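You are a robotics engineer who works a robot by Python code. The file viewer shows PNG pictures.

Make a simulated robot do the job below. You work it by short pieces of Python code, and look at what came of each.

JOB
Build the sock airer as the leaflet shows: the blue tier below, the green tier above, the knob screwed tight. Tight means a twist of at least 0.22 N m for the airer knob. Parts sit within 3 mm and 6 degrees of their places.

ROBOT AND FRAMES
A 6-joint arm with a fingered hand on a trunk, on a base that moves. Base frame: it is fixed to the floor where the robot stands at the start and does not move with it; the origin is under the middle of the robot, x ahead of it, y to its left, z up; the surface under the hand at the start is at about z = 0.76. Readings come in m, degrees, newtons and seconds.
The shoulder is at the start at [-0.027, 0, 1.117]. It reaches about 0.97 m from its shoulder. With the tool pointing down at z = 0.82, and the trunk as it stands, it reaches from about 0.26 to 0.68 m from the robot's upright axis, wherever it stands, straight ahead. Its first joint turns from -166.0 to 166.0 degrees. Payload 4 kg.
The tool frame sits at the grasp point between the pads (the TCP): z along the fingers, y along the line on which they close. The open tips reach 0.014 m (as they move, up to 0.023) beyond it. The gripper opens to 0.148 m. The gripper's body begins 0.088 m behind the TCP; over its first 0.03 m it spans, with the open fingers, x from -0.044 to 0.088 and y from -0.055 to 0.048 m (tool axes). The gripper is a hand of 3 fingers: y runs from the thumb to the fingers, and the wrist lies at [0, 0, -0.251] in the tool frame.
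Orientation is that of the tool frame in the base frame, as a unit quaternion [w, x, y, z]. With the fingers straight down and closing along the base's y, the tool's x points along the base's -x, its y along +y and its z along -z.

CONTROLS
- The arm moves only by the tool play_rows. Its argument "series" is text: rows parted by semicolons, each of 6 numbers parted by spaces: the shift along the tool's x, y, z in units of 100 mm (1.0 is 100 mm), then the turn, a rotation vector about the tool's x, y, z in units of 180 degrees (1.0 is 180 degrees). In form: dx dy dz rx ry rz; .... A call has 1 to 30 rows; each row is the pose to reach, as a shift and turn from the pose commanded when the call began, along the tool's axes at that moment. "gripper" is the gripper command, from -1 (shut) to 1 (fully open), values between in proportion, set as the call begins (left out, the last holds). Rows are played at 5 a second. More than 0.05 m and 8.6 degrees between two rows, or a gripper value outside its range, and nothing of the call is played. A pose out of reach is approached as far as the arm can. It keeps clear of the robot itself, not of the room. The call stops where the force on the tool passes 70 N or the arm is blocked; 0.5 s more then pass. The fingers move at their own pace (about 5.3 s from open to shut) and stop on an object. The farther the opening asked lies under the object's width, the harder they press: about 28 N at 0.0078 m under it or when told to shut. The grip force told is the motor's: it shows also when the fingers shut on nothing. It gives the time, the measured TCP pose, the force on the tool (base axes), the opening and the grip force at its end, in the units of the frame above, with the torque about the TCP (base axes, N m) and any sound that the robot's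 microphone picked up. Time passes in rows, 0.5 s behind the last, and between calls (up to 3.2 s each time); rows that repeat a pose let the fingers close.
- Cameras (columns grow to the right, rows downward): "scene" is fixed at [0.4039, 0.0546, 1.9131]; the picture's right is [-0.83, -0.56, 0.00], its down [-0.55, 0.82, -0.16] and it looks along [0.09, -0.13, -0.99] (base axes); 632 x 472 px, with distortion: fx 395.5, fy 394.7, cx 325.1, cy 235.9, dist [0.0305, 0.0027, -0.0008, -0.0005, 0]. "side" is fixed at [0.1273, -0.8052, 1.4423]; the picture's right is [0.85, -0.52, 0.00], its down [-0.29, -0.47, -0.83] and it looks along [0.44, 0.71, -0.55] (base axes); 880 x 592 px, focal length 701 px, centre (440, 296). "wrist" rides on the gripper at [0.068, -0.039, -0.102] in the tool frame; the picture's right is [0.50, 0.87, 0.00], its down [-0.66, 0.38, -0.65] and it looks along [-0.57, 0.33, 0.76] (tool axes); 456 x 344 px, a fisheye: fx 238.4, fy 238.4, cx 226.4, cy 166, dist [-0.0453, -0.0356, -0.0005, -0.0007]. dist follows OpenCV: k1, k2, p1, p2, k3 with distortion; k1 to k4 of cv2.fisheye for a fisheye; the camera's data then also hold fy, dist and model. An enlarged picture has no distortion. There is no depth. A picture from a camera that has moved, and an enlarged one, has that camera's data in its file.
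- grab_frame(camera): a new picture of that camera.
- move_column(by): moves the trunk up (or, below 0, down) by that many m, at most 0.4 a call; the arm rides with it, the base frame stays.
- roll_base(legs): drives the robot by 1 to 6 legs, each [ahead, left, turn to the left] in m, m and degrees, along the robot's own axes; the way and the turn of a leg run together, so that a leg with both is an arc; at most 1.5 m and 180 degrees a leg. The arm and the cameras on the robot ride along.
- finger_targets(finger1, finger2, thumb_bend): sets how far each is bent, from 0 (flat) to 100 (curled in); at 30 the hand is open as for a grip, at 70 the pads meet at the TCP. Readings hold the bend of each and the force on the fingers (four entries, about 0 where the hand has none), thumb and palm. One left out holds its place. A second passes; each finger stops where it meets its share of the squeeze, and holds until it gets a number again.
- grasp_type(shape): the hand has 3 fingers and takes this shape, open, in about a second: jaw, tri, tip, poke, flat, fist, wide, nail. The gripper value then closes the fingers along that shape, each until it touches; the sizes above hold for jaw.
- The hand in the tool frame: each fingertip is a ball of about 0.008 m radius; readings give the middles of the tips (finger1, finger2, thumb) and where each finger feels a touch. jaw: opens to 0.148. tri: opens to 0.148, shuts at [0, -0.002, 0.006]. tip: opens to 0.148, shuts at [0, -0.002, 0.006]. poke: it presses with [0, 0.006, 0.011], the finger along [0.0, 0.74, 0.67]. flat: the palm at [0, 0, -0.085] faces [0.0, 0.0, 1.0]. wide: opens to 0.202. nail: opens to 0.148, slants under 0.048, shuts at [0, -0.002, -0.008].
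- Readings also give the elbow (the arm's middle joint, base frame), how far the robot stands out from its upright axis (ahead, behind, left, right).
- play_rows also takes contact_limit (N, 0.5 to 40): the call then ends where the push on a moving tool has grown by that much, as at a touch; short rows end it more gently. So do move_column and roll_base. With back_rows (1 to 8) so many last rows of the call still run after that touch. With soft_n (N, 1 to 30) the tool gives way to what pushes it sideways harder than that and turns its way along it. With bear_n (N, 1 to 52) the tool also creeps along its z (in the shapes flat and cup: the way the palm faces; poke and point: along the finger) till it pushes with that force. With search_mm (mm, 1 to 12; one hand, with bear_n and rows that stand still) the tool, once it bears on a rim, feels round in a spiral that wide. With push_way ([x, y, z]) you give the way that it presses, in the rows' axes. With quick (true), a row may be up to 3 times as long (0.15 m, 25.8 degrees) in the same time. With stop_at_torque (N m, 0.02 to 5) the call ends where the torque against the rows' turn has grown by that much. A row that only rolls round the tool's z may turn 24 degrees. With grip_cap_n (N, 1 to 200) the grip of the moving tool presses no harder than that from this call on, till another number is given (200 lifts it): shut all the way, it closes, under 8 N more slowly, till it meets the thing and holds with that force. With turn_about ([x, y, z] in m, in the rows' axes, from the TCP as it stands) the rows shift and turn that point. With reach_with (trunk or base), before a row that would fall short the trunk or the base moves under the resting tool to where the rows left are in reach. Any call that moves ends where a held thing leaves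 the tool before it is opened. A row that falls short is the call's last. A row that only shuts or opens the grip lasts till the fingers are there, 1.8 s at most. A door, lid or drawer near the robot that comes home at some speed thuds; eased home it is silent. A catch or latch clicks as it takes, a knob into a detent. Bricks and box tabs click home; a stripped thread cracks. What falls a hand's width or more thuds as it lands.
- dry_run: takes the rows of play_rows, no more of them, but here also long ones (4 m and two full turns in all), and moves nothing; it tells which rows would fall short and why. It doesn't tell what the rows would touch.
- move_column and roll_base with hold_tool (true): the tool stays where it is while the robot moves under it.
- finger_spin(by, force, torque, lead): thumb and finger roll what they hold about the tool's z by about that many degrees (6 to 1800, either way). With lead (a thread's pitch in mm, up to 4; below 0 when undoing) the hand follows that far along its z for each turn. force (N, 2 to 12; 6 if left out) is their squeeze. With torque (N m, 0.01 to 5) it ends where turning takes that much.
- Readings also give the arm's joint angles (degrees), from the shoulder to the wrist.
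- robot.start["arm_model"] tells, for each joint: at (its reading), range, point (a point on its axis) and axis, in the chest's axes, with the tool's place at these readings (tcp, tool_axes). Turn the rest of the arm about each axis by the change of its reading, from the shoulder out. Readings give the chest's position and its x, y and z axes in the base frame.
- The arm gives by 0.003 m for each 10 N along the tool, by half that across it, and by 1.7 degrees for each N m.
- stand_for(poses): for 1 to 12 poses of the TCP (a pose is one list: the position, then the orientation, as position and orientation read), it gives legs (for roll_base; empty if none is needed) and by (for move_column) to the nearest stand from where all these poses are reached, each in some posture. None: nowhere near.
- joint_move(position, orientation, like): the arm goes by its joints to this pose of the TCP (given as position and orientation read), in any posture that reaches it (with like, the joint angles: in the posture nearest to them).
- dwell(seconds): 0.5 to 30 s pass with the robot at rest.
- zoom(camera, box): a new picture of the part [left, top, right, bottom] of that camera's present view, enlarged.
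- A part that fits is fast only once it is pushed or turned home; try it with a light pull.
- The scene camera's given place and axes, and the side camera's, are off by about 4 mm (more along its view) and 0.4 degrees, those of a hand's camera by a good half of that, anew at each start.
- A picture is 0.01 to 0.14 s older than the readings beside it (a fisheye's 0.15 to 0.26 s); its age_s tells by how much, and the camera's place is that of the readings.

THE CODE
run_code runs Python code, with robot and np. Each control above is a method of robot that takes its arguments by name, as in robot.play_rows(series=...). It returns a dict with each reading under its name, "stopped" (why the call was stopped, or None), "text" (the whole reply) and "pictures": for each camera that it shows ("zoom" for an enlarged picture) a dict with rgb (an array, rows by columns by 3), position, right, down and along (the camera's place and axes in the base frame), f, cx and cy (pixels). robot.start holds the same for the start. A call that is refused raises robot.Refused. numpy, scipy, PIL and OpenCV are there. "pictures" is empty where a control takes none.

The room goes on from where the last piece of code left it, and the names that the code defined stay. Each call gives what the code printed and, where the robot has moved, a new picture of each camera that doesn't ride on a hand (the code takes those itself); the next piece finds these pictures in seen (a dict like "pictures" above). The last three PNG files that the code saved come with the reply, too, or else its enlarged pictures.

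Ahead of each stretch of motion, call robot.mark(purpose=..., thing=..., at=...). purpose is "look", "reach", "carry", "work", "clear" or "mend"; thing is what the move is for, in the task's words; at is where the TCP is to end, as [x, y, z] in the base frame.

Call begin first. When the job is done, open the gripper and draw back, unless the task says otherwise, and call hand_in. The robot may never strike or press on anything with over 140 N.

Request:
begin()

```text
The code runs in /workdir/runs/start0.
t: 0.0
position: [0.3933, 0.0458, 1.0544]
orientation: [0.0, 0.0, 1.0, 0.0]
ft_force: [-0.2, 0.6, 0.6]
wrist_torque: [-0.02, -0.01, -0.02]
finger_gap: 0.1475
gripper_force: 0.0
shape: jaw
bend: [30.0, 30.0, 30.0]
finger forces: [0.1, 0.0, 0.1, 0.1, 0.1, 0.0]
fingertips: [[0.0707, 0.041, 0.0059], [-0.0717, 0.0406, 0.0058], [-0.0004, -0.0818, 0.0059]]
joint angles: [-6.8, 4.6, 0.0, 112.8, -1.2, 54.6, -82.6]
elbow: [0.0929, 0.0069, 1.4758]
trunk travel left (down, up): [-0.267, 0.05]
robot x, y, heading: [0.0015, 0.0001, 0.0]
stands out: [0.476, 0.283, 0.354, 0.26]
chest position: [-0.0555, 0.0005, 1.1211]
chest axes: [[0.9901, 0.0, -0.1401], [0.0, 1.0, 0.0], [0.1401, 0.0, 0.9901]]
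at 0 s; pictures: scene, side
```

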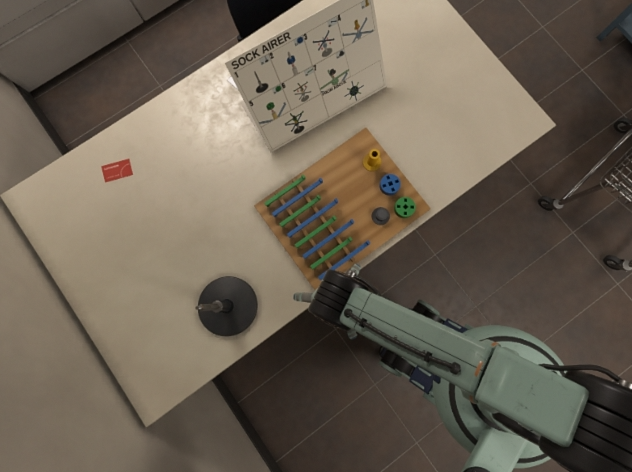

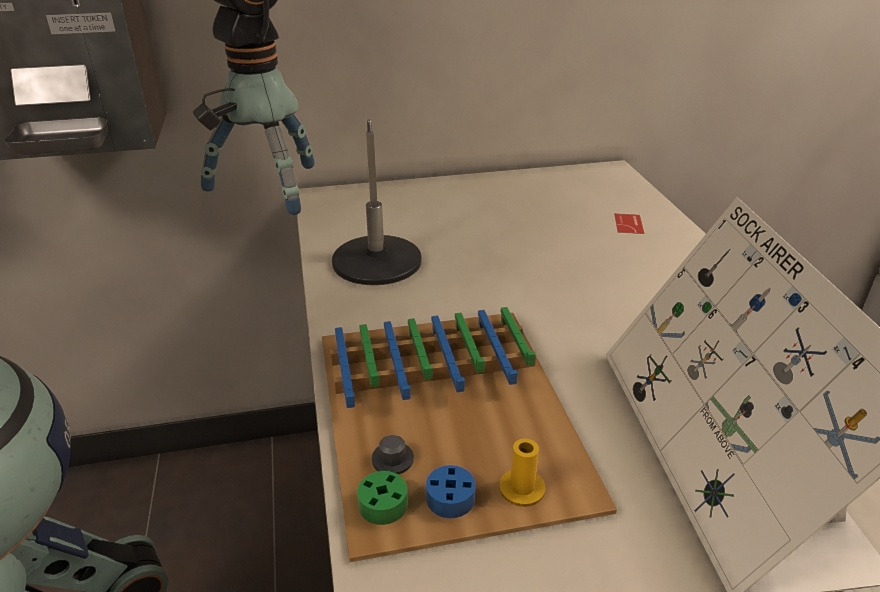

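```python
from PIL import Image
print(robot.start.keys())
print(robot.start['arm_model'])
def save(p,name):
    Image.fromarray(np.asarray(p['rgb']).astype(np.uint8)).save(name)
r=robot.zoom(camera='scene',box=[220,0,400,155]); save(r['pictures']['zoom'],'a.png'); print(r['text'])
print({k:v for k,v in r['pictures']['zoom'].items() if k!='rgb'}, r['pictures']['zoom']['rgb'].shape)
r=robot.zoom(camera='side',box=[600,190,880,592]); save(r['pictures']['zoom'],'b.png')
r=robot.zoom(camera='side',box=[310,290,630,570]); save(r['pictures']['zoom'],'c.png')
```

```text
dict_keys(['stopped', 'text', 't', 'position', 'orientation', 'ft_force', 'wrist_torque', 'finger_gap', 'gripper_force', 'shape', 'bend', 'finger forces', 'fingertips', 'joint angles', 'elbow', 'trunk travel left (down, up)', 'robot x, y, heading', 'stands out', 'chest position', 'chest axes', 'pictures', 'arm_model'])
{'at': [-6.77, 4.64, 0.0, 112.78, -1.16, 54.59, -82.62], 'range': [[-164.0, 164.0], [-84.0, 118.0], [0.0, 0.0], [2.0, 147.0], [-164.0, 164.0], [-115.0, 115.0], [-172.0, 172.0]], 'point': [[0.03, 0.0, -0.1675], [0.03, 0.0, 0.0], [0.039, 0.0011, 0.112], [0.0977, 0.008, 0.3701], [0.2126, 0.0217, 0.3529], [0.4197, 0.0462, 0.2447], [0.4296, 0.0462, 0.1754]], 'axis': [[0.0, 0.0, -1.0], [-0.1178, 0.993, 0.0], [0.0, 0.0, 0.0], [-0.1178, 0.993, 0.0], [0.8815, 0.1046, -0.4605], [-0.1271, 0.9917, -0.018], [0.1401, 0.0, -0.9901]], 'slides': [False, False, False, False, False, False, False], 'tcp': [0.4549, 0.0462, -0.0035], 'tool_axes': [[-0.9901, 0.0001, -0.1401], [0.0001, 1.0, 0.0], [0.1401, 0.0, -0.9901]]}
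3.09 times; it has an f, cx and cy of its own
{'position': array([0.4039, 0.0546, 1.9131]), 'right': array([-0.8293, -0.5588,  0.    ]), 'down': array([-0.5514,  0.8183, -0.1623]), 'along': array([ 0.0907, -0.1346, -0.9867]), 'f': 1222.8, 'cx': 362.2, 'cy': 721.8, 'age_s': 0.024} (472, 632, 3)
at 0 s; pictures: a.png, b.png, c.png
```

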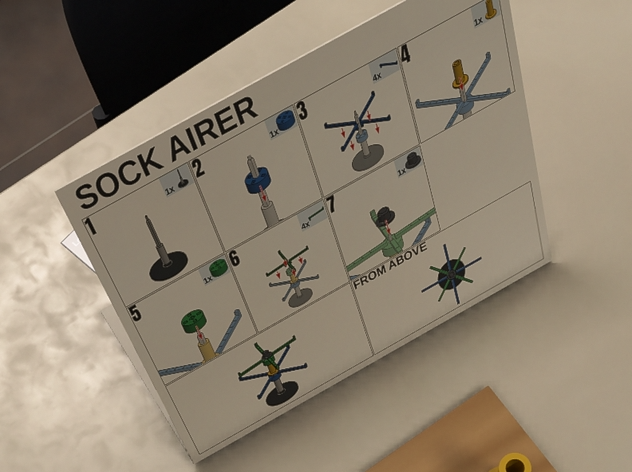

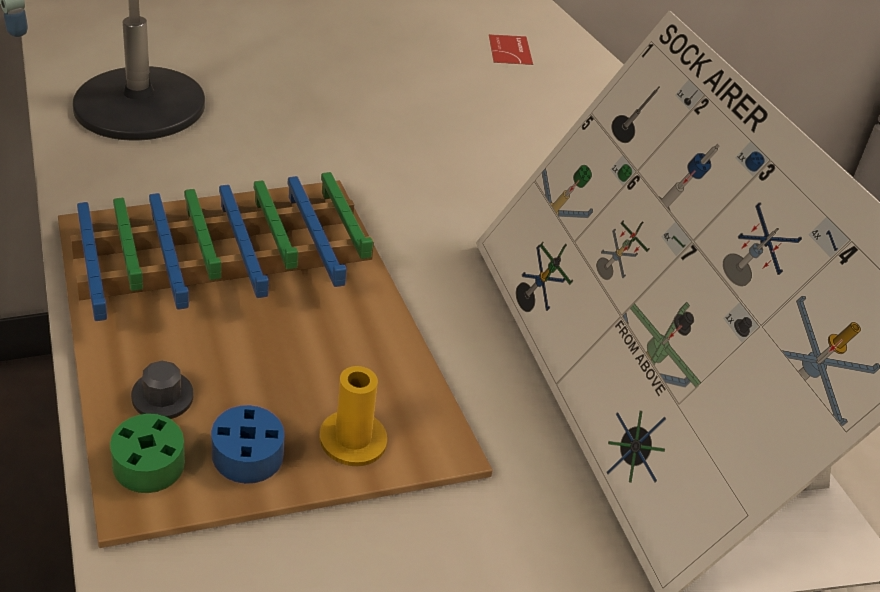

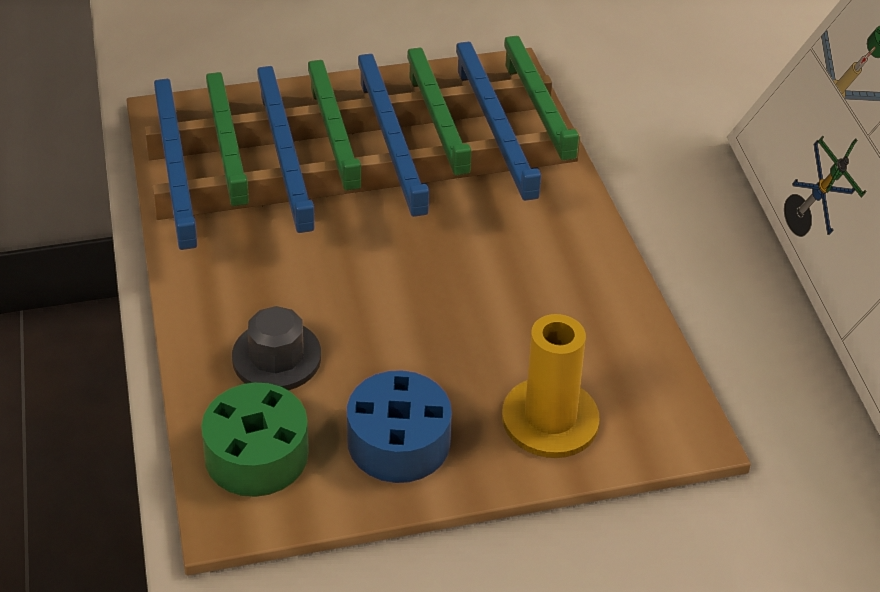

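```python
def Z(cam,box,name=None):
    r=robot.zoom(camera=cam,box=box); p=r['pictures']['zoom']
    if name: save(p,name)
    return p
p=Z('scene',[228,40,333,119],'a.png')
p=Z('scene',[290,5,395,84],'b.png')
p=Z('scene',[275,65,380,144],'c.png')
```

```text
at 0 s; pictures: a.png, b.png, c.png
```

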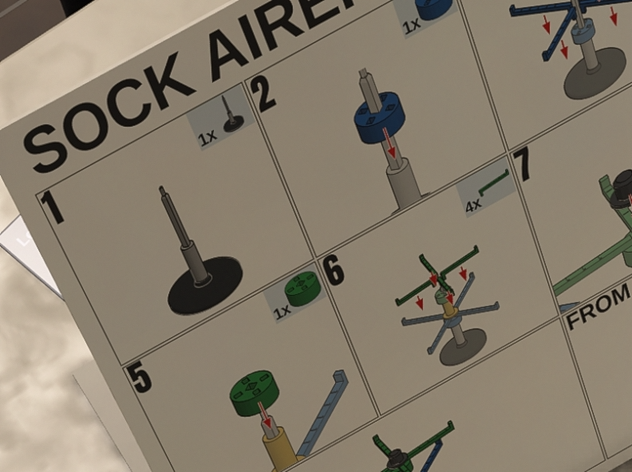

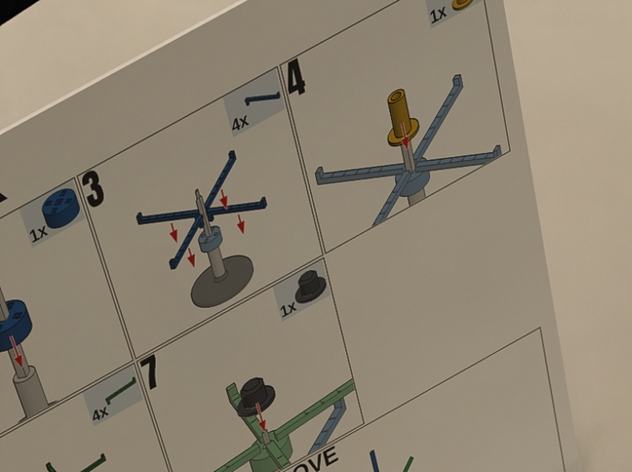

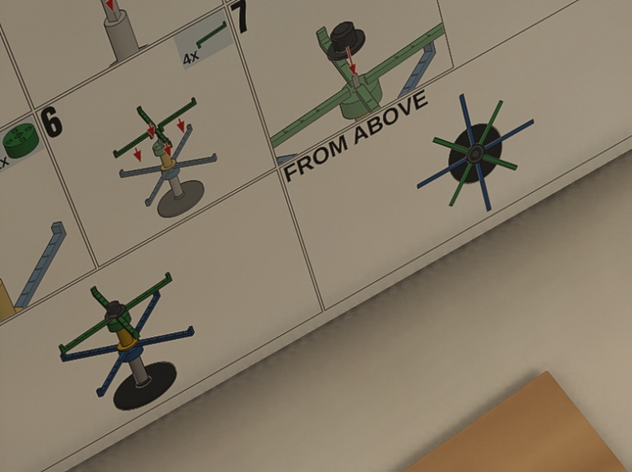

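```python
zs1=Z('side',[345,425,492,524],'a.png')
zs2=Z('side',[300,108,447,207],'b.png')
zs3=Z('side',[303,190,450,289],'c.png')
```

```text
at 0 s; pictures: a.png, b.png, c.png
```

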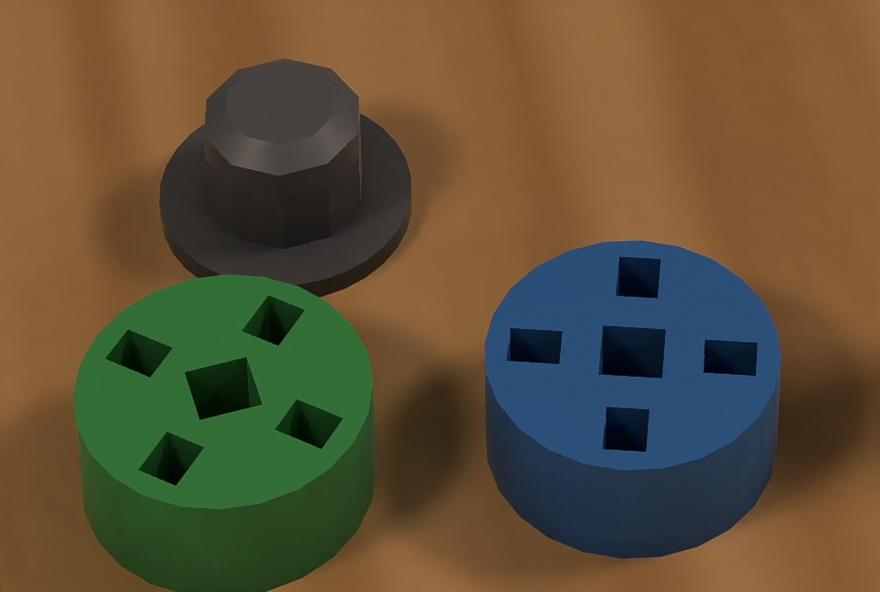

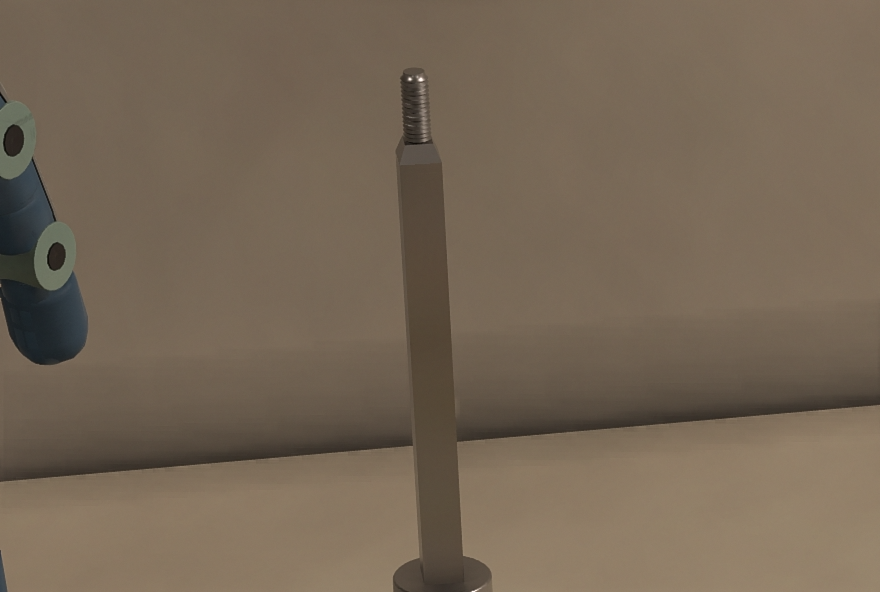

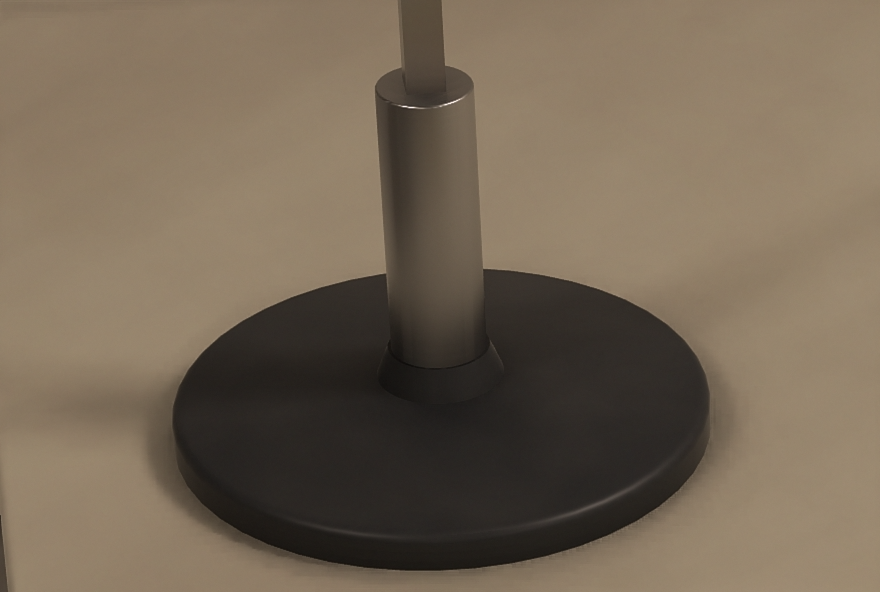

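```python
zc1=Z('scene',[335,147,440,226],'a.png')
zc2=Z('scene',[175,265,280,344],'b.png')
zc3=Z('scene',[245,168,395,281],'c.png')
```

```text
at 0 s; pictures: a.png, b.png, c.png
```

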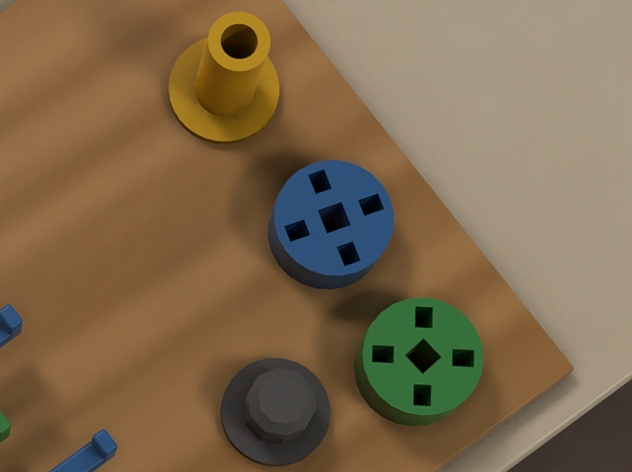

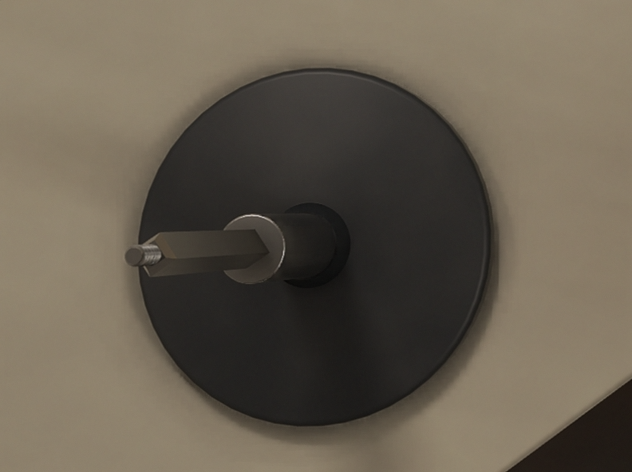

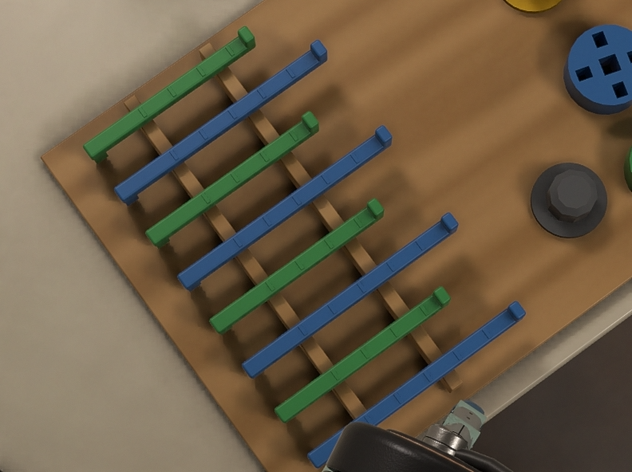

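```python
import cv2
from scipy.spatial.transform import Rotation as Rot
from scipy.optimize import least_squares
np.set_printoptions(precision=4,suppress=True,linewidth=150)
def axes(p):
    M=np.array([p['right'],p['down'],p['along']],float)
    U,S,Vt=np.linalg.svd(M); return U@Vt
def ray(p,u,v):
    A=axes(p)
    if 'dist' in p and p['dist'] is not None:
        K=np.array([[p['f'],0,p['cx']],[0,p.get('fy',p['f']),p['cy']],[0,0,1.]])
        pt=np.array([[[u,v]]],float)
        if len(p['dist'])==4: q=cv2.fisheye.undistortPoints(pt,K,np.array(p['dist'],float))
        else: q=cv2.undistortPoints(pt,K,np.array(p['dist'],float))
        x,y=q[0,0]
    else:
        x=(u-p['cx'])/p['f']; y=(v-p['cy'])/p.get('fy',p['f'])
    d=A.T@np.array([x,y,1.]); return np.array(p['position'],float),d/np.linalg.norm(d)
def proj(p,X):
    X=np.atleast_2d(np.array(X,float)); c=(X-np.array(p['position']))@axes(p).T
    if 'dist' in p and p['dist'] is not None:
        K=np.array([[p['f'],0,p['cx']],[0,p.get('fy',p['f']),p['cy']],[0,0,1.]])
        if len(p['dist'])==4: q,_=cv2.fisheye.projectPoints(c[None],np.zeros(3),np.zeros(3),K,np.array(p['dist'],float))
        else: q,_=cv2.projectPoints(c,np.zeros(3),np.zeros(3),K,np.array(p['dist'],float))
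        return q.reshape(-1,2)
    return np.c_[p['cx']+p['f']*c[:,0]/c[:,2],p['cy']+p.get('fy',p['f'])*c[:,1]/c[:,2]]
def onz(p,u,v,z):
    o,d=ray(p,u,v); return o+d*(z-o[2])/d[2]
def tri(*obs):
    A=np.zeros((3,3));b=np.zeros(3);rs=[]
    for p,u,v in obs:
        o,d=ray(p,u,v);M=np.eye(3)-np.outer(d,d);A+=M;b+=M@o;rs.append((o,M))
    X=np.linalg.solve(A,b); return X,[np.round(M@(X-o)*1000,1) for o,M in rs]
print({k:v for k,v in zc1.items() if k!='rgb'})
print({k:v for k,v in zs1.items() if k!='rgb'})
print('blue',tri((zc1,334,217.5),(zs1,632.5,352)))
print('green',tri((zc1,423,356),(zs1,223.5,388.5)))
print('knob',tri((zc1,281,401),(zs1,281,105)))
print('post tip',tri((zc2,134,256),(zs2,413.5,72)))
print('shoulder',tri((zc2,254,249),(zs3,424.5,86)))
print('foot',tri((zc2,314,246),(zs3,441,405)))
```

```text
{'position': array([0.4039, 0.0546, 1.9131]), 'right': array([-0.8293, -0.5588,  0.    ]), 'down': array([-0.5514,  0.8183, -0.1623]), 'along': array([ 0.0907, -0.1346, -0.9867]), 'f': 2364.4, 'cx': -56.4, 'cy': 531.2, 'age_s': 0.024}
{'position': array([ 0.1273, -0.8052,  1.4423]), 'right': array([ 0.8524, -0.5228,  0.    ]), 'down': array([-0.2889, -0.471 , -0.8335]), 'along': array([ 0.4358,  0.7105, -0.5526]), 'f': 4190.9, 'cx': 568.6, 'cy': -771.4, 'age_s': 0.026}
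blue (array([ 0.434 , -0.3308,  0.8031]), [array([-0.8,  0.3, -0.1]), array([ 0.8, -0.3,  0.1])])
green (array([ 0.3614, -0.2966,  0.8027]), [array([-0.8,  0.3, -0.1]), array([ 0.8, -0.3,  0.1])])
knob (array([ 0.4058, -0.2386,  0.8062]), [array([-1.2,  0.4, -0.1]), array([ 1.2, -0.4,  0.1])])
post tip (array([0.6222, 0.2222, 1.0423]), [array([-2.6,  1.1, -0.5]), array([ 2.6, -1.1,  0.5])])
shoulder (array([0.621 , 0.2206, 0.8882]), [array([-2.3,  0.9, -0.3]), array([ 2.3, -0.9,  0.3])])
foot (array([0.6215, 0.2216, 0.7775]), [array([-2.8,  1.1, -0.4]), array([ 2.8, -1.1,  0.4])])
at 0 s; pictures: none, as the robot has not moved
```

```python
r=robot.grab_frame(camera='wrist'); w0=r['pictures']['wrist']; print({k:v for k,v in w0.items() if k!='rgb'}); print(r['text'])
Image.fromarray(w0['rgb']).resize((912,688),Image.LANCZOS).save('a.png')
zh0=Z('side',[150,50,400,220],'b.png')
za=Z('side',[315,300,462,410],'c.png')
```

```text
{'position': array([0.3241, 0.0065, 1.1554]), 'right': array([-0.4996,  0.8663,  0.0012]), 'down': array([0.6555, 0.3773, 0.6542]), 'along': array([ 0.5663,  0.3276, -0.7563]), 'f': 238.4, 'cx': 226.4, 'cy': 166.0, 'fy': 238.4, 'dist': array([-0.0453, -0.0356, -0.0005, -0.0007]), 'model': 'fisheye', 'age_s': 0.229}
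taken
at 0 s; pictures: a.png, b.png, c.png
```

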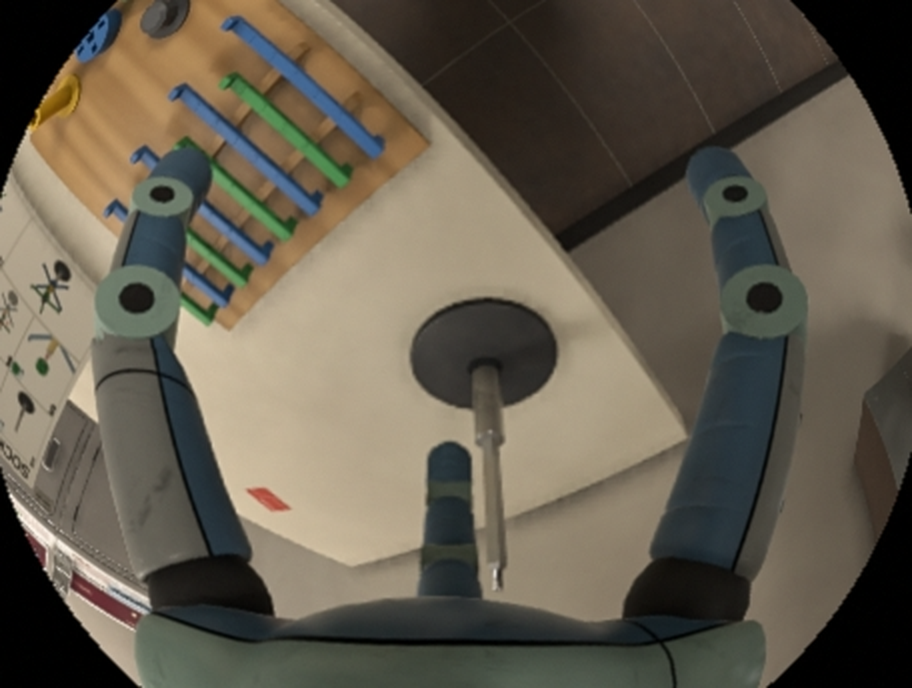

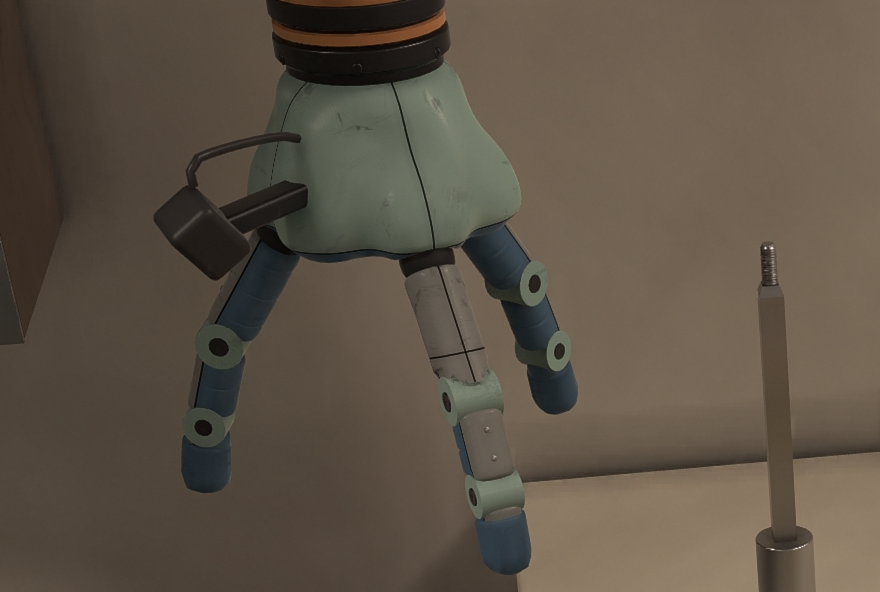

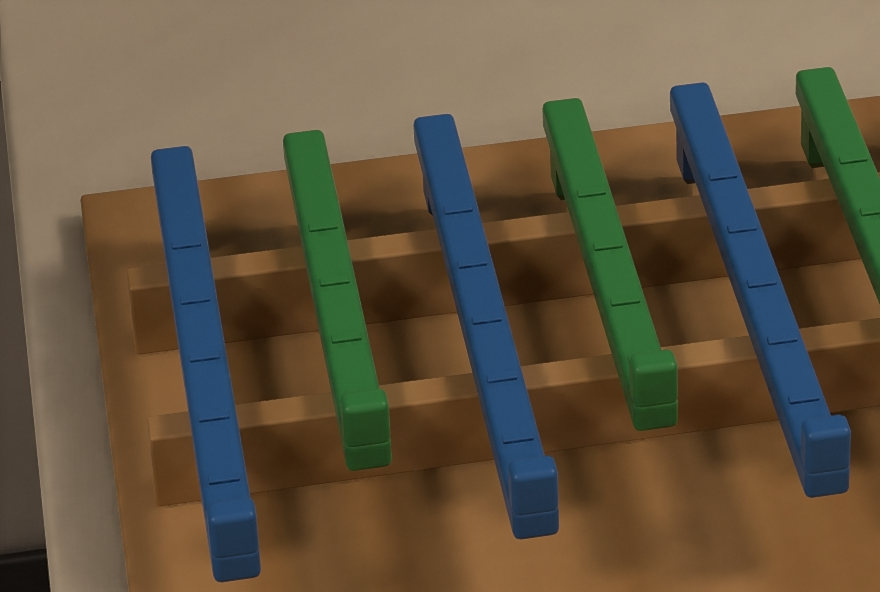

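```python
zb=Z('side',[410,295,557,394],'a.png')
zc4=Z('scene',[255,168,360,247],'b.png')
zc5=Z('scene',[275,208,380,287],'c.png')
for nm,uv in [('c1',(146,427)),('c2',(555,125)),('c3',(1,195))]:
    print(nm,onz(robot.start['pictures']['scene'],*uv,0.76))
print({k:v for k,v in robot.start['pictures']['scene'].items() if k!='rgb'})
```

```text
c1 [0.6179 0.6031 0.76  ]
c2 [ 0.119  -0.7807  0.76  ]
c3 [1.3676 0.3288 0.76  ]
{'position': array([0.4039, 0.0546, 1.9131]), 'right': array([-0.8293, -0.5588,  0.    ]), 'down': array([-0.5514,  0.8183, -0.1623]), 'along': array([ 0.0907, -0.1346, -0.9867]), 'f': 395.5, 'cx': 325.1, 'cy': 235.9, 'fy': 394.7, 'dist': array([ 0.0305,  0.0027, -0.0008, -0.0005,  0.    ]), 'model': 'radial', 'age_s': 0.024}
at 0 s; pictures: a.png, b.png, c.png
```

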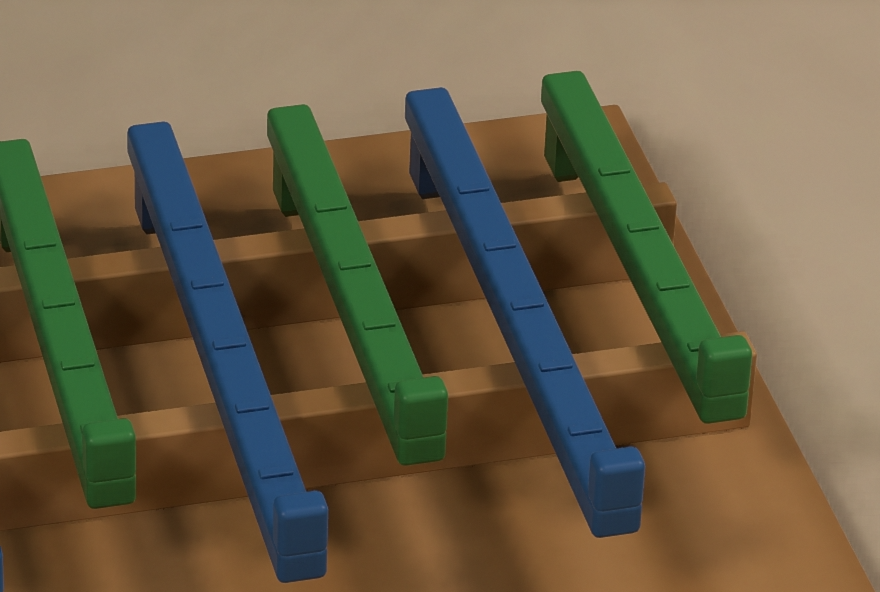

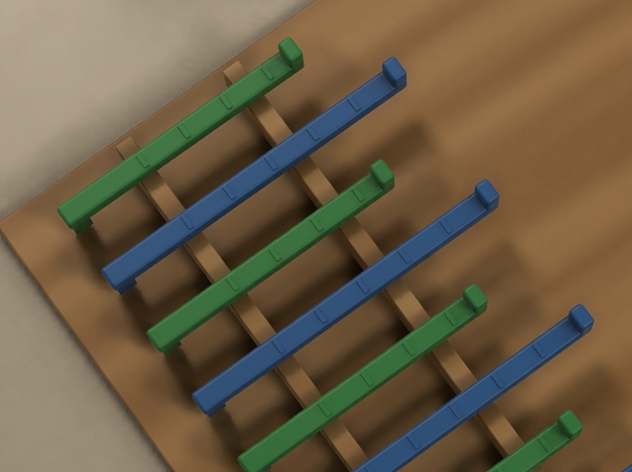

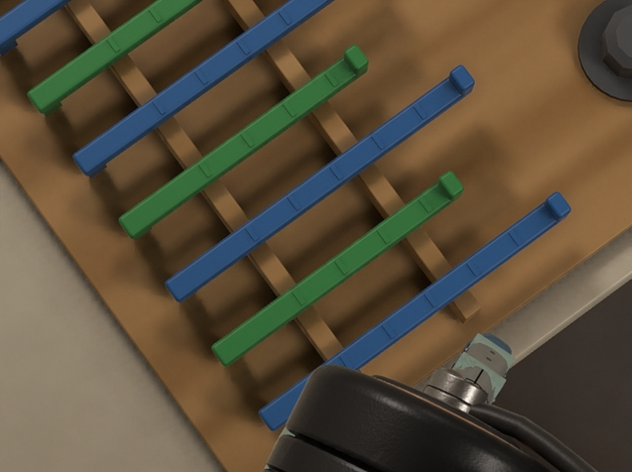

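```python
from PIL import ImageDraw
def crop(p,box,s=6,name=None,pts=None,lines=None,gain=1.0,grid=10,gamma=1.0):
    im=np.asarray(p['rgb']).astype(float)
    im=np.clip(255*(im*gain/255)**gamma,0,255).astype(np.uint8)
    l,t,r,b=box
    I=Image.fromarray(im).crop(box).resize(((r-l)*s,(b-t)*s),Image.BICUBIC); d=ImageDraw.Draw(I)
    f=lambda u,v:((u-l+0.5)*s-0.5,(v-t+0.5)*s-0.5)
    if grid:
        for u in range((l//grid+1)*grid,r,grid):
            x=f(u,0)[0]; d.line([x,0,x,6],fill=(255,255,0)); d.text((x-8,7),str(u),fill=(255,255,0))
            for v in range((t//grid+1)*grid,b,grid):
                y=f(0,v)[1]; d.point([x,y],fill=(255,255,0))
        for v in range((t//grid+1)*grid,b,grid):
            y=f(0,v)[1]; d.line([0,y,6,y],fill=(255,255,0)); d.text((8,y-5),str(v),fill=(255,255,0))
    if lines is not None:
        for L in lines: d.line([f(*q) for q in L],fill=(255,60,60))
    if pts is not None:
        for q in pts:
            x,y=f(*q); d.line([x-4,y,x+4,y],fill=(255,0,255)); d.line([x,y-4,x,y+4],fill=(255,0,255))
    if name: I.save(name)
    return I
crop(zc2,(115,200,295,295),6,'a.png',gain=1.8)
crop(zs2,(370,55,470,185),6,'b.png',gain=1.6)
crop(zs3,(365,30,485,120),7,'c.png',gain=1.6)
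```

```text
at 0 s; pictures: a.png, b.png, c.png
```

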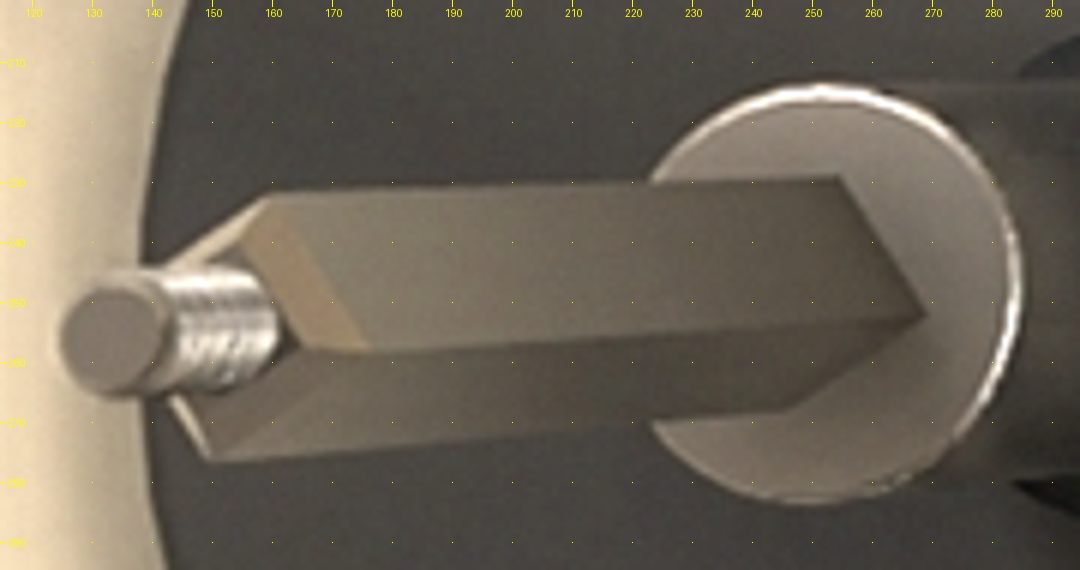

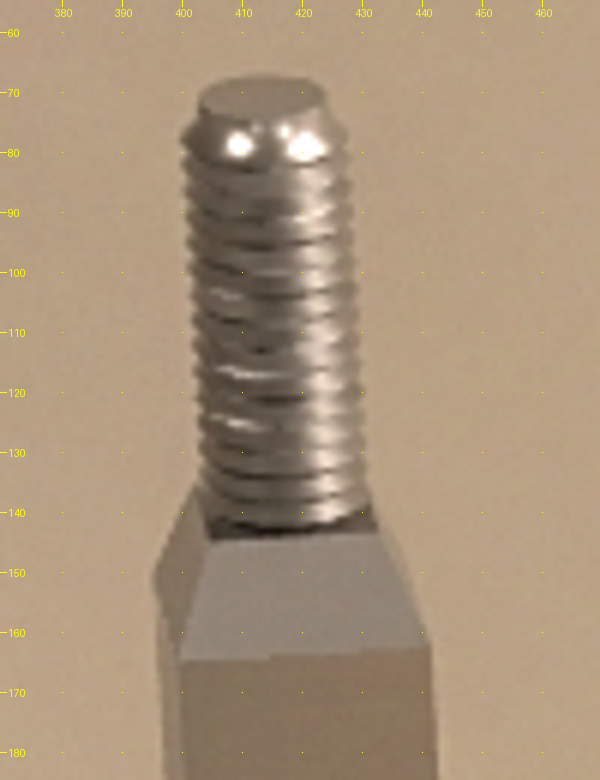

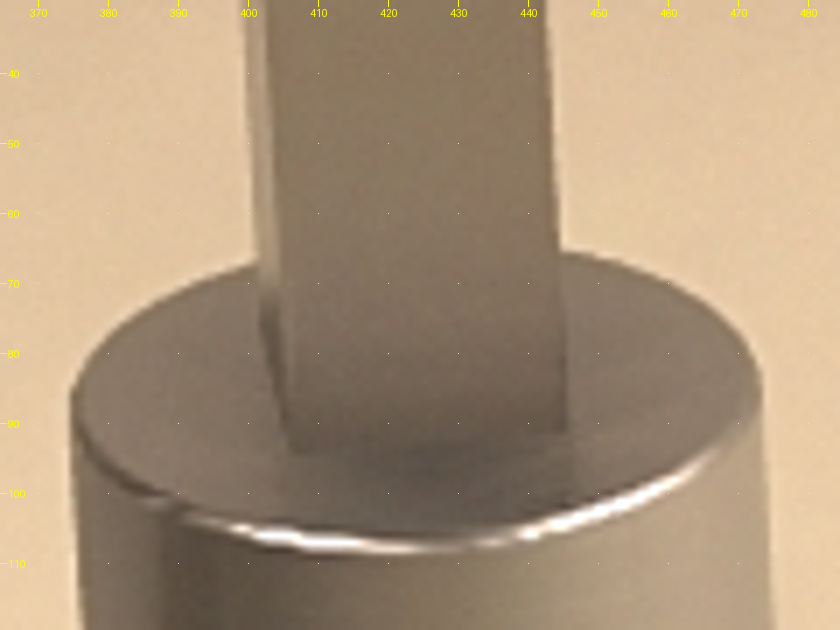

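```python
P=[onz(zc2,*q,0.888) for q in [(254.3,228.8),(269,252),(246.3,267.8)]]
Q=[onz(zc2,*q,1.013) for q in [(160,231.8),(176.5,258.3),(149.5,276.5)]]
for S in (P,Q):
    print(S,(S[0]+S[2])/2)
    for a,b in [(0,1),(1,2),(0,2)]:
        d=S[b]-S[a]; print(np.linalg.norm(d),np.degrees(np.arctan2(d[1],d[0])))
print(tri((zc2,254.3,228.8),(zs3,445.5,91.2)),tri((zc2,269,252),(zs3,406,94.3)))
print(tri((zc2,160,231.8),(zs2,441.3,162.3)),tri((zc2,176.5,258.3),(zs2,399.5,164.7)))
print(tri((zc2,133.5,256),(zs2,413.3,71.5)),tri((zc2,165,257.5),(zs2,404.7,144.7)))
crop(zs1,(490,240,780,470),4,'a.png',gain=1.6,grid=20)
crop(zs1,(80,275,370,505),4,'b.png',gain=1.6,grid=20)
crop(zc1,(265,150,495,430),4,'c.png',gain=1.6,grid=20)
```

```text
[array([0.6284, 0.2128, 0.888 ]), array([0.6174, 0.2172, 0.888 ]), array([0.6214, 0.2279, 0.888 ])] [0.6249 0.2204 0.888 ]
0.011840435051678833 158.4556268745239
0.011495268310120398 69.19277571505616
0.016608409517004867 114.66079033216991
[array([0.6297, 0.2142, 1.013 ]), array([0.6187, 0.2186, 1.013 ]), array([0.623 , 0.2296, 1.013 ])] [0.6264 0.2219 1.013 ]
0.011842924622673598 158.27868397667703
0.011845075390659432 68.4107928031139
0.016769244834793785 113.33954816195188
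(array([0.6253, 0.2139, 0.8883]), [array([-2.9,  1.2, -0.5]), array([ 2.9, -1.2,  0.5])]) (array([0.6143, 0.2182, 0.8883]), [array([-2.9,  1.1, -0.4]), array([ 2.9, -1.1,  0.4])])
(array([0.6256, 0.2143, 1.018 ]), [array([-2.7,  1.1, -0.5]), array([ 2.7, -1.1,  0.5])]) (array([0.6147, 0.2187, 1.018 ]), [array([-2.7,  1.1, -0.4]), array([ 2.7, -1.1,  0.4])])
(array([0.6223, 0.2223, 1.0424]), [array([-2.7,  1.1, -0.5]), array([ 2.7, -1.1,  0.5])]) (array([0.6172, 0.2199, 1.023 ]), [array([-2.7,  1.1, -0.5]), array([ 2.7, -1.1,  0.5])])
at 0 s; pictures: a.png, b.png, c.png
```

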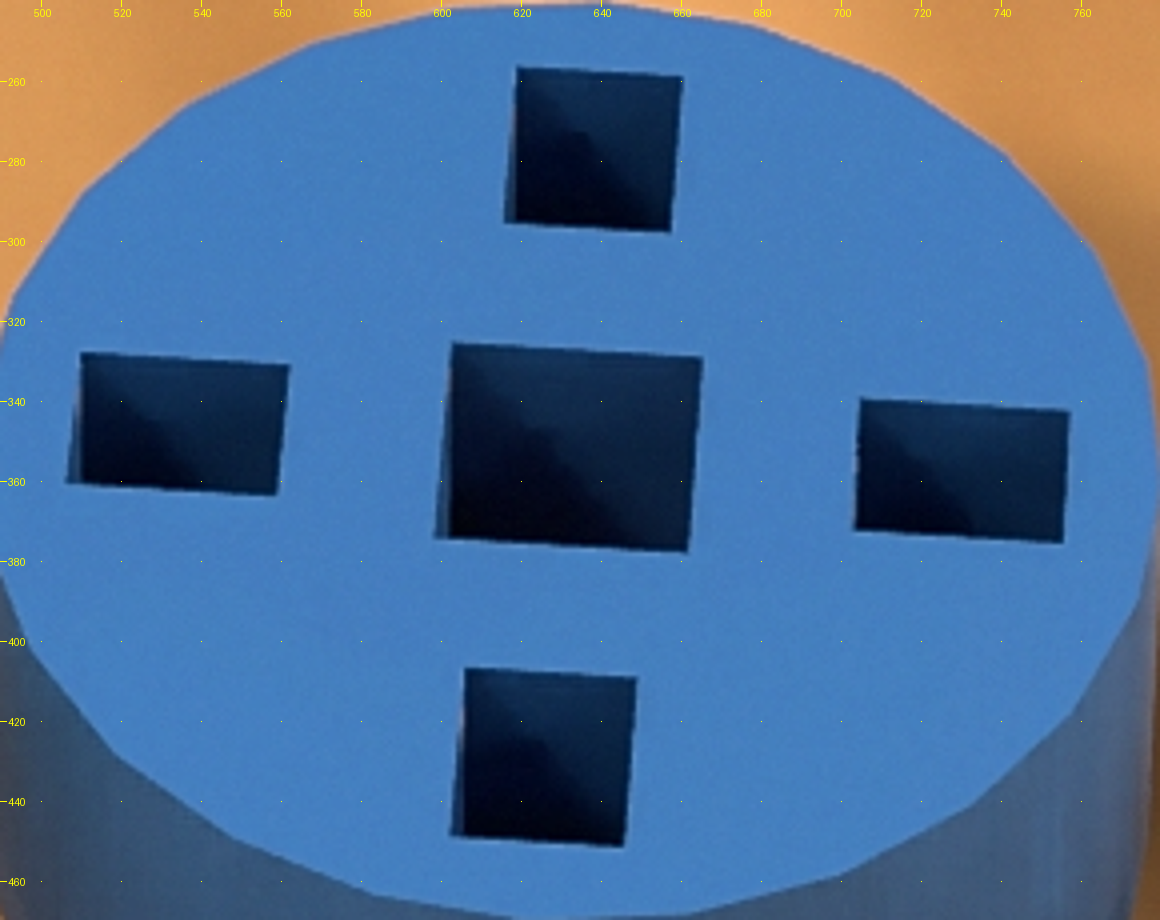

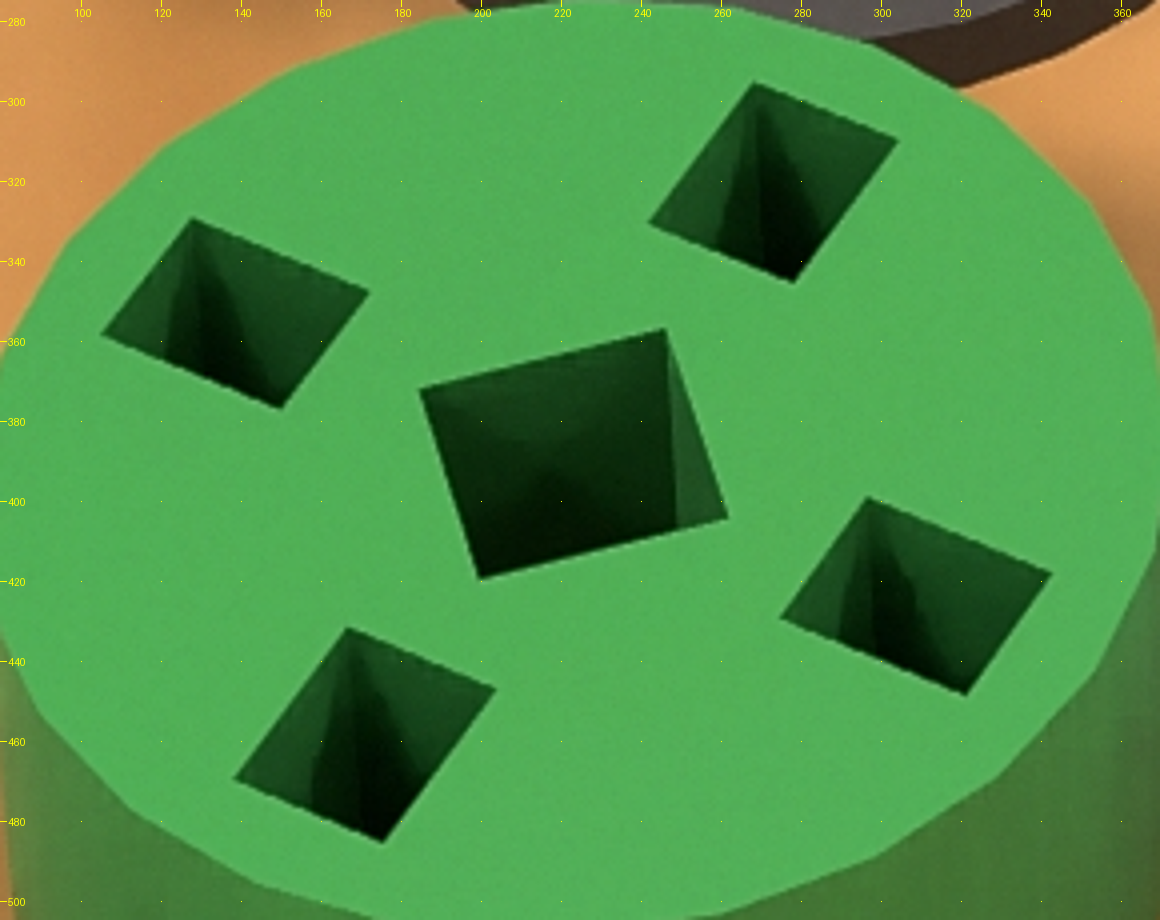

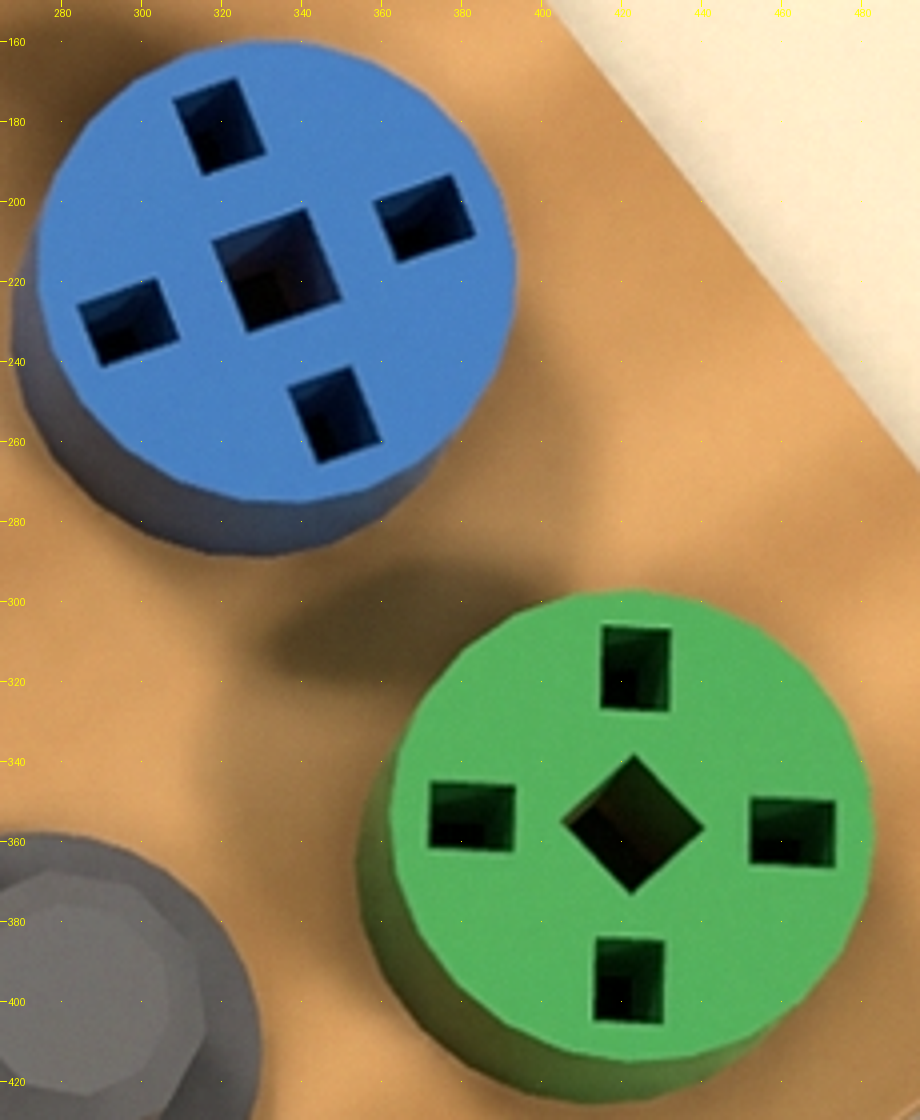

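```python
def unc(pts,box,s): return [((x+0.5)/s-0.5+box[0],(y+0.5)/s-0.5+box[1]) for x,y in pts]
bs={'c':[(452,342),(703,357),(688,553),(434,538)],'n':[(517,66),(683,76),(671,233),(503,222)],'e':[(861,397),(1070,411),(1063,543),(853,530)],'s':[(465,667),(637,677),(624,847),(450,835)],'w':[(80,352),(290,365),(277,495),(66,482)]}
gs={'c':[(419,389),(666,328),(729,518),(480,580)],'n':[(754,81),(899,141),(794,284),(648,222)],'e':[(867,496),(1052,573),(966,696),(779,618)],'s':[(347,627),(496,689),(383,844),(233,778)],'w':[(191,217),(370,291),(282,409),(101,333)]}
bc={'c':[(212,241),(306,208),(342,299),(247,333)],'n':[(173,100),(236,78),(266,154),(203,176)],'e':[(373,202),(452,174),(476,236),(397,264)],'s':[(287,388),(352,366),(382,442),(318,465)],'w':[(77,305),(156,278),(180,339),(101,367)]}
gc={'c':[(633,754),(705,827),(632,894),(561,822)],'n':[(601,624),(671,628),(669,712),(600,709)],'e':[(750,797),(836,801),(835,868),(749,864)],'s':[(595,937),(664,940),(663,1024),(593,1021)],'w':[(430,781),(516,785),(514,852),(428,849)]}
HUBPIX={}
for nm,D,p,box in [('bs',bs,zs1,(490,240)),('gs',gs,zs1,(80,275)),('bc',bc,zc1,(265,150)),('gc',gc,zc1,(265,150))]:
    W={k:np.array([onz(p,*q,0.803) for q in unc(v,box,4)]) for k,v in D.items()}
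    HUBPIX[nm]={k:unc(v,box,4) for k,v in D.items()}
    C={k:v.mean(0) for k,v in W.items()}
    print(nm,np.mean(list(C.values()),0))
    for a,b in [('n','s'),('e','w')]:
        d=C[a]-C[b]; print('  r',np.linalg.norm(d)/2,'ang',np.degrees(np.arctan2(d[1],d[0]))%90)
    for k,v in W.items(): print('  ',k,np.linalg.norm(v-np.roll(v,1,0),axis=1)*1000)
zs4=Z('side',[450,420,597,519],'a.png')
zh1=Z('side',[185,125,332,224],'b.png')
zw0=Z('wrist',[190,140,290,310],'c.png'); print({k:v for k,v in zw0.items() if k!='rgb'})
```

```text
bs [ 0.4332 -0.3302  0.803 ]
  r 0.019283754934497667 ang 54.140189575584756
  r 0.019294531139731615 ang 54.075795525540485
   c [12.4666 12.44   12.4433 12.4309]
   n [10.3101  8.3781 10.3606  8.3967]
   e [ 8.4314 10.3114  8.3566 10.2698]
   s [10.2719  8.3499 10.3787  8.3656]
   w [ 8.2891 10.42    8.278  10.3823]
gs [ 0.3604 -0.2963  0.803 ]
  r 0.019284160541676584 ang 31.41165049621194
  r 0.01928945411599384 ang 31.313509435975128
   c [12.4416 12.4387 12.4597 12.3963]
   n [10.2519  8.3969 10.299   8.4299]
   e [ 8.4129 10.3468  8.3809 10.3834]
   s [10.2471  8.3433 10.389   8.4325]
   w [ 8.2863 10.3597  8.3098 10.4364]
bc [ 0.435  -0.3312  0.803 ]
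  r 0.019294329039207393 ang 53.727445170758415
  r 0.019301481847397123 ang 53.667255145429394
   c [12.2411 12.2788 12.1707 12.4192]
   n [10.2087  8.2439 10.2128  8.2327]
   e [ 8.2739 10.348   8.2782 10.3365]
   s [10.2622  8.4308 10.1085  8.3506]
   w [ 8.2584 10.2645  8.1449 10.2985]
gc [ 0.3624 -0.2968  0.803 ]
  r 0.019316764709501444 ang 30.929528835647197
  r 0.019290375779349816 ang 31.082099520486196
   c [12.2811 12.3145 12.2669 12.1303]
   n [10.5705  8.4575 10.4516  8.322 ]
   e [ 8.2862 10.3553  8.2857 10.3431]
   s [10.3378  8.2887 10.3313  8.3964]
   w [ 8.4184 10.3609  8.2945 10.3472]
{'position': array([0.3241, 0.0065, 1.1554]), 'right': array([-0.4996,  0.8663,  0.0012]), 'down': array([0.6555, 0.3773, 0.6542]), 'along': array([ 0.5663,  0.3276, -0.7563]), 'f': 535.4, 'cx': 189.1, 'cy': 60.2, 'age_s': 0.229}
at 0 s; pictures: a.png, b.png, c.png
```

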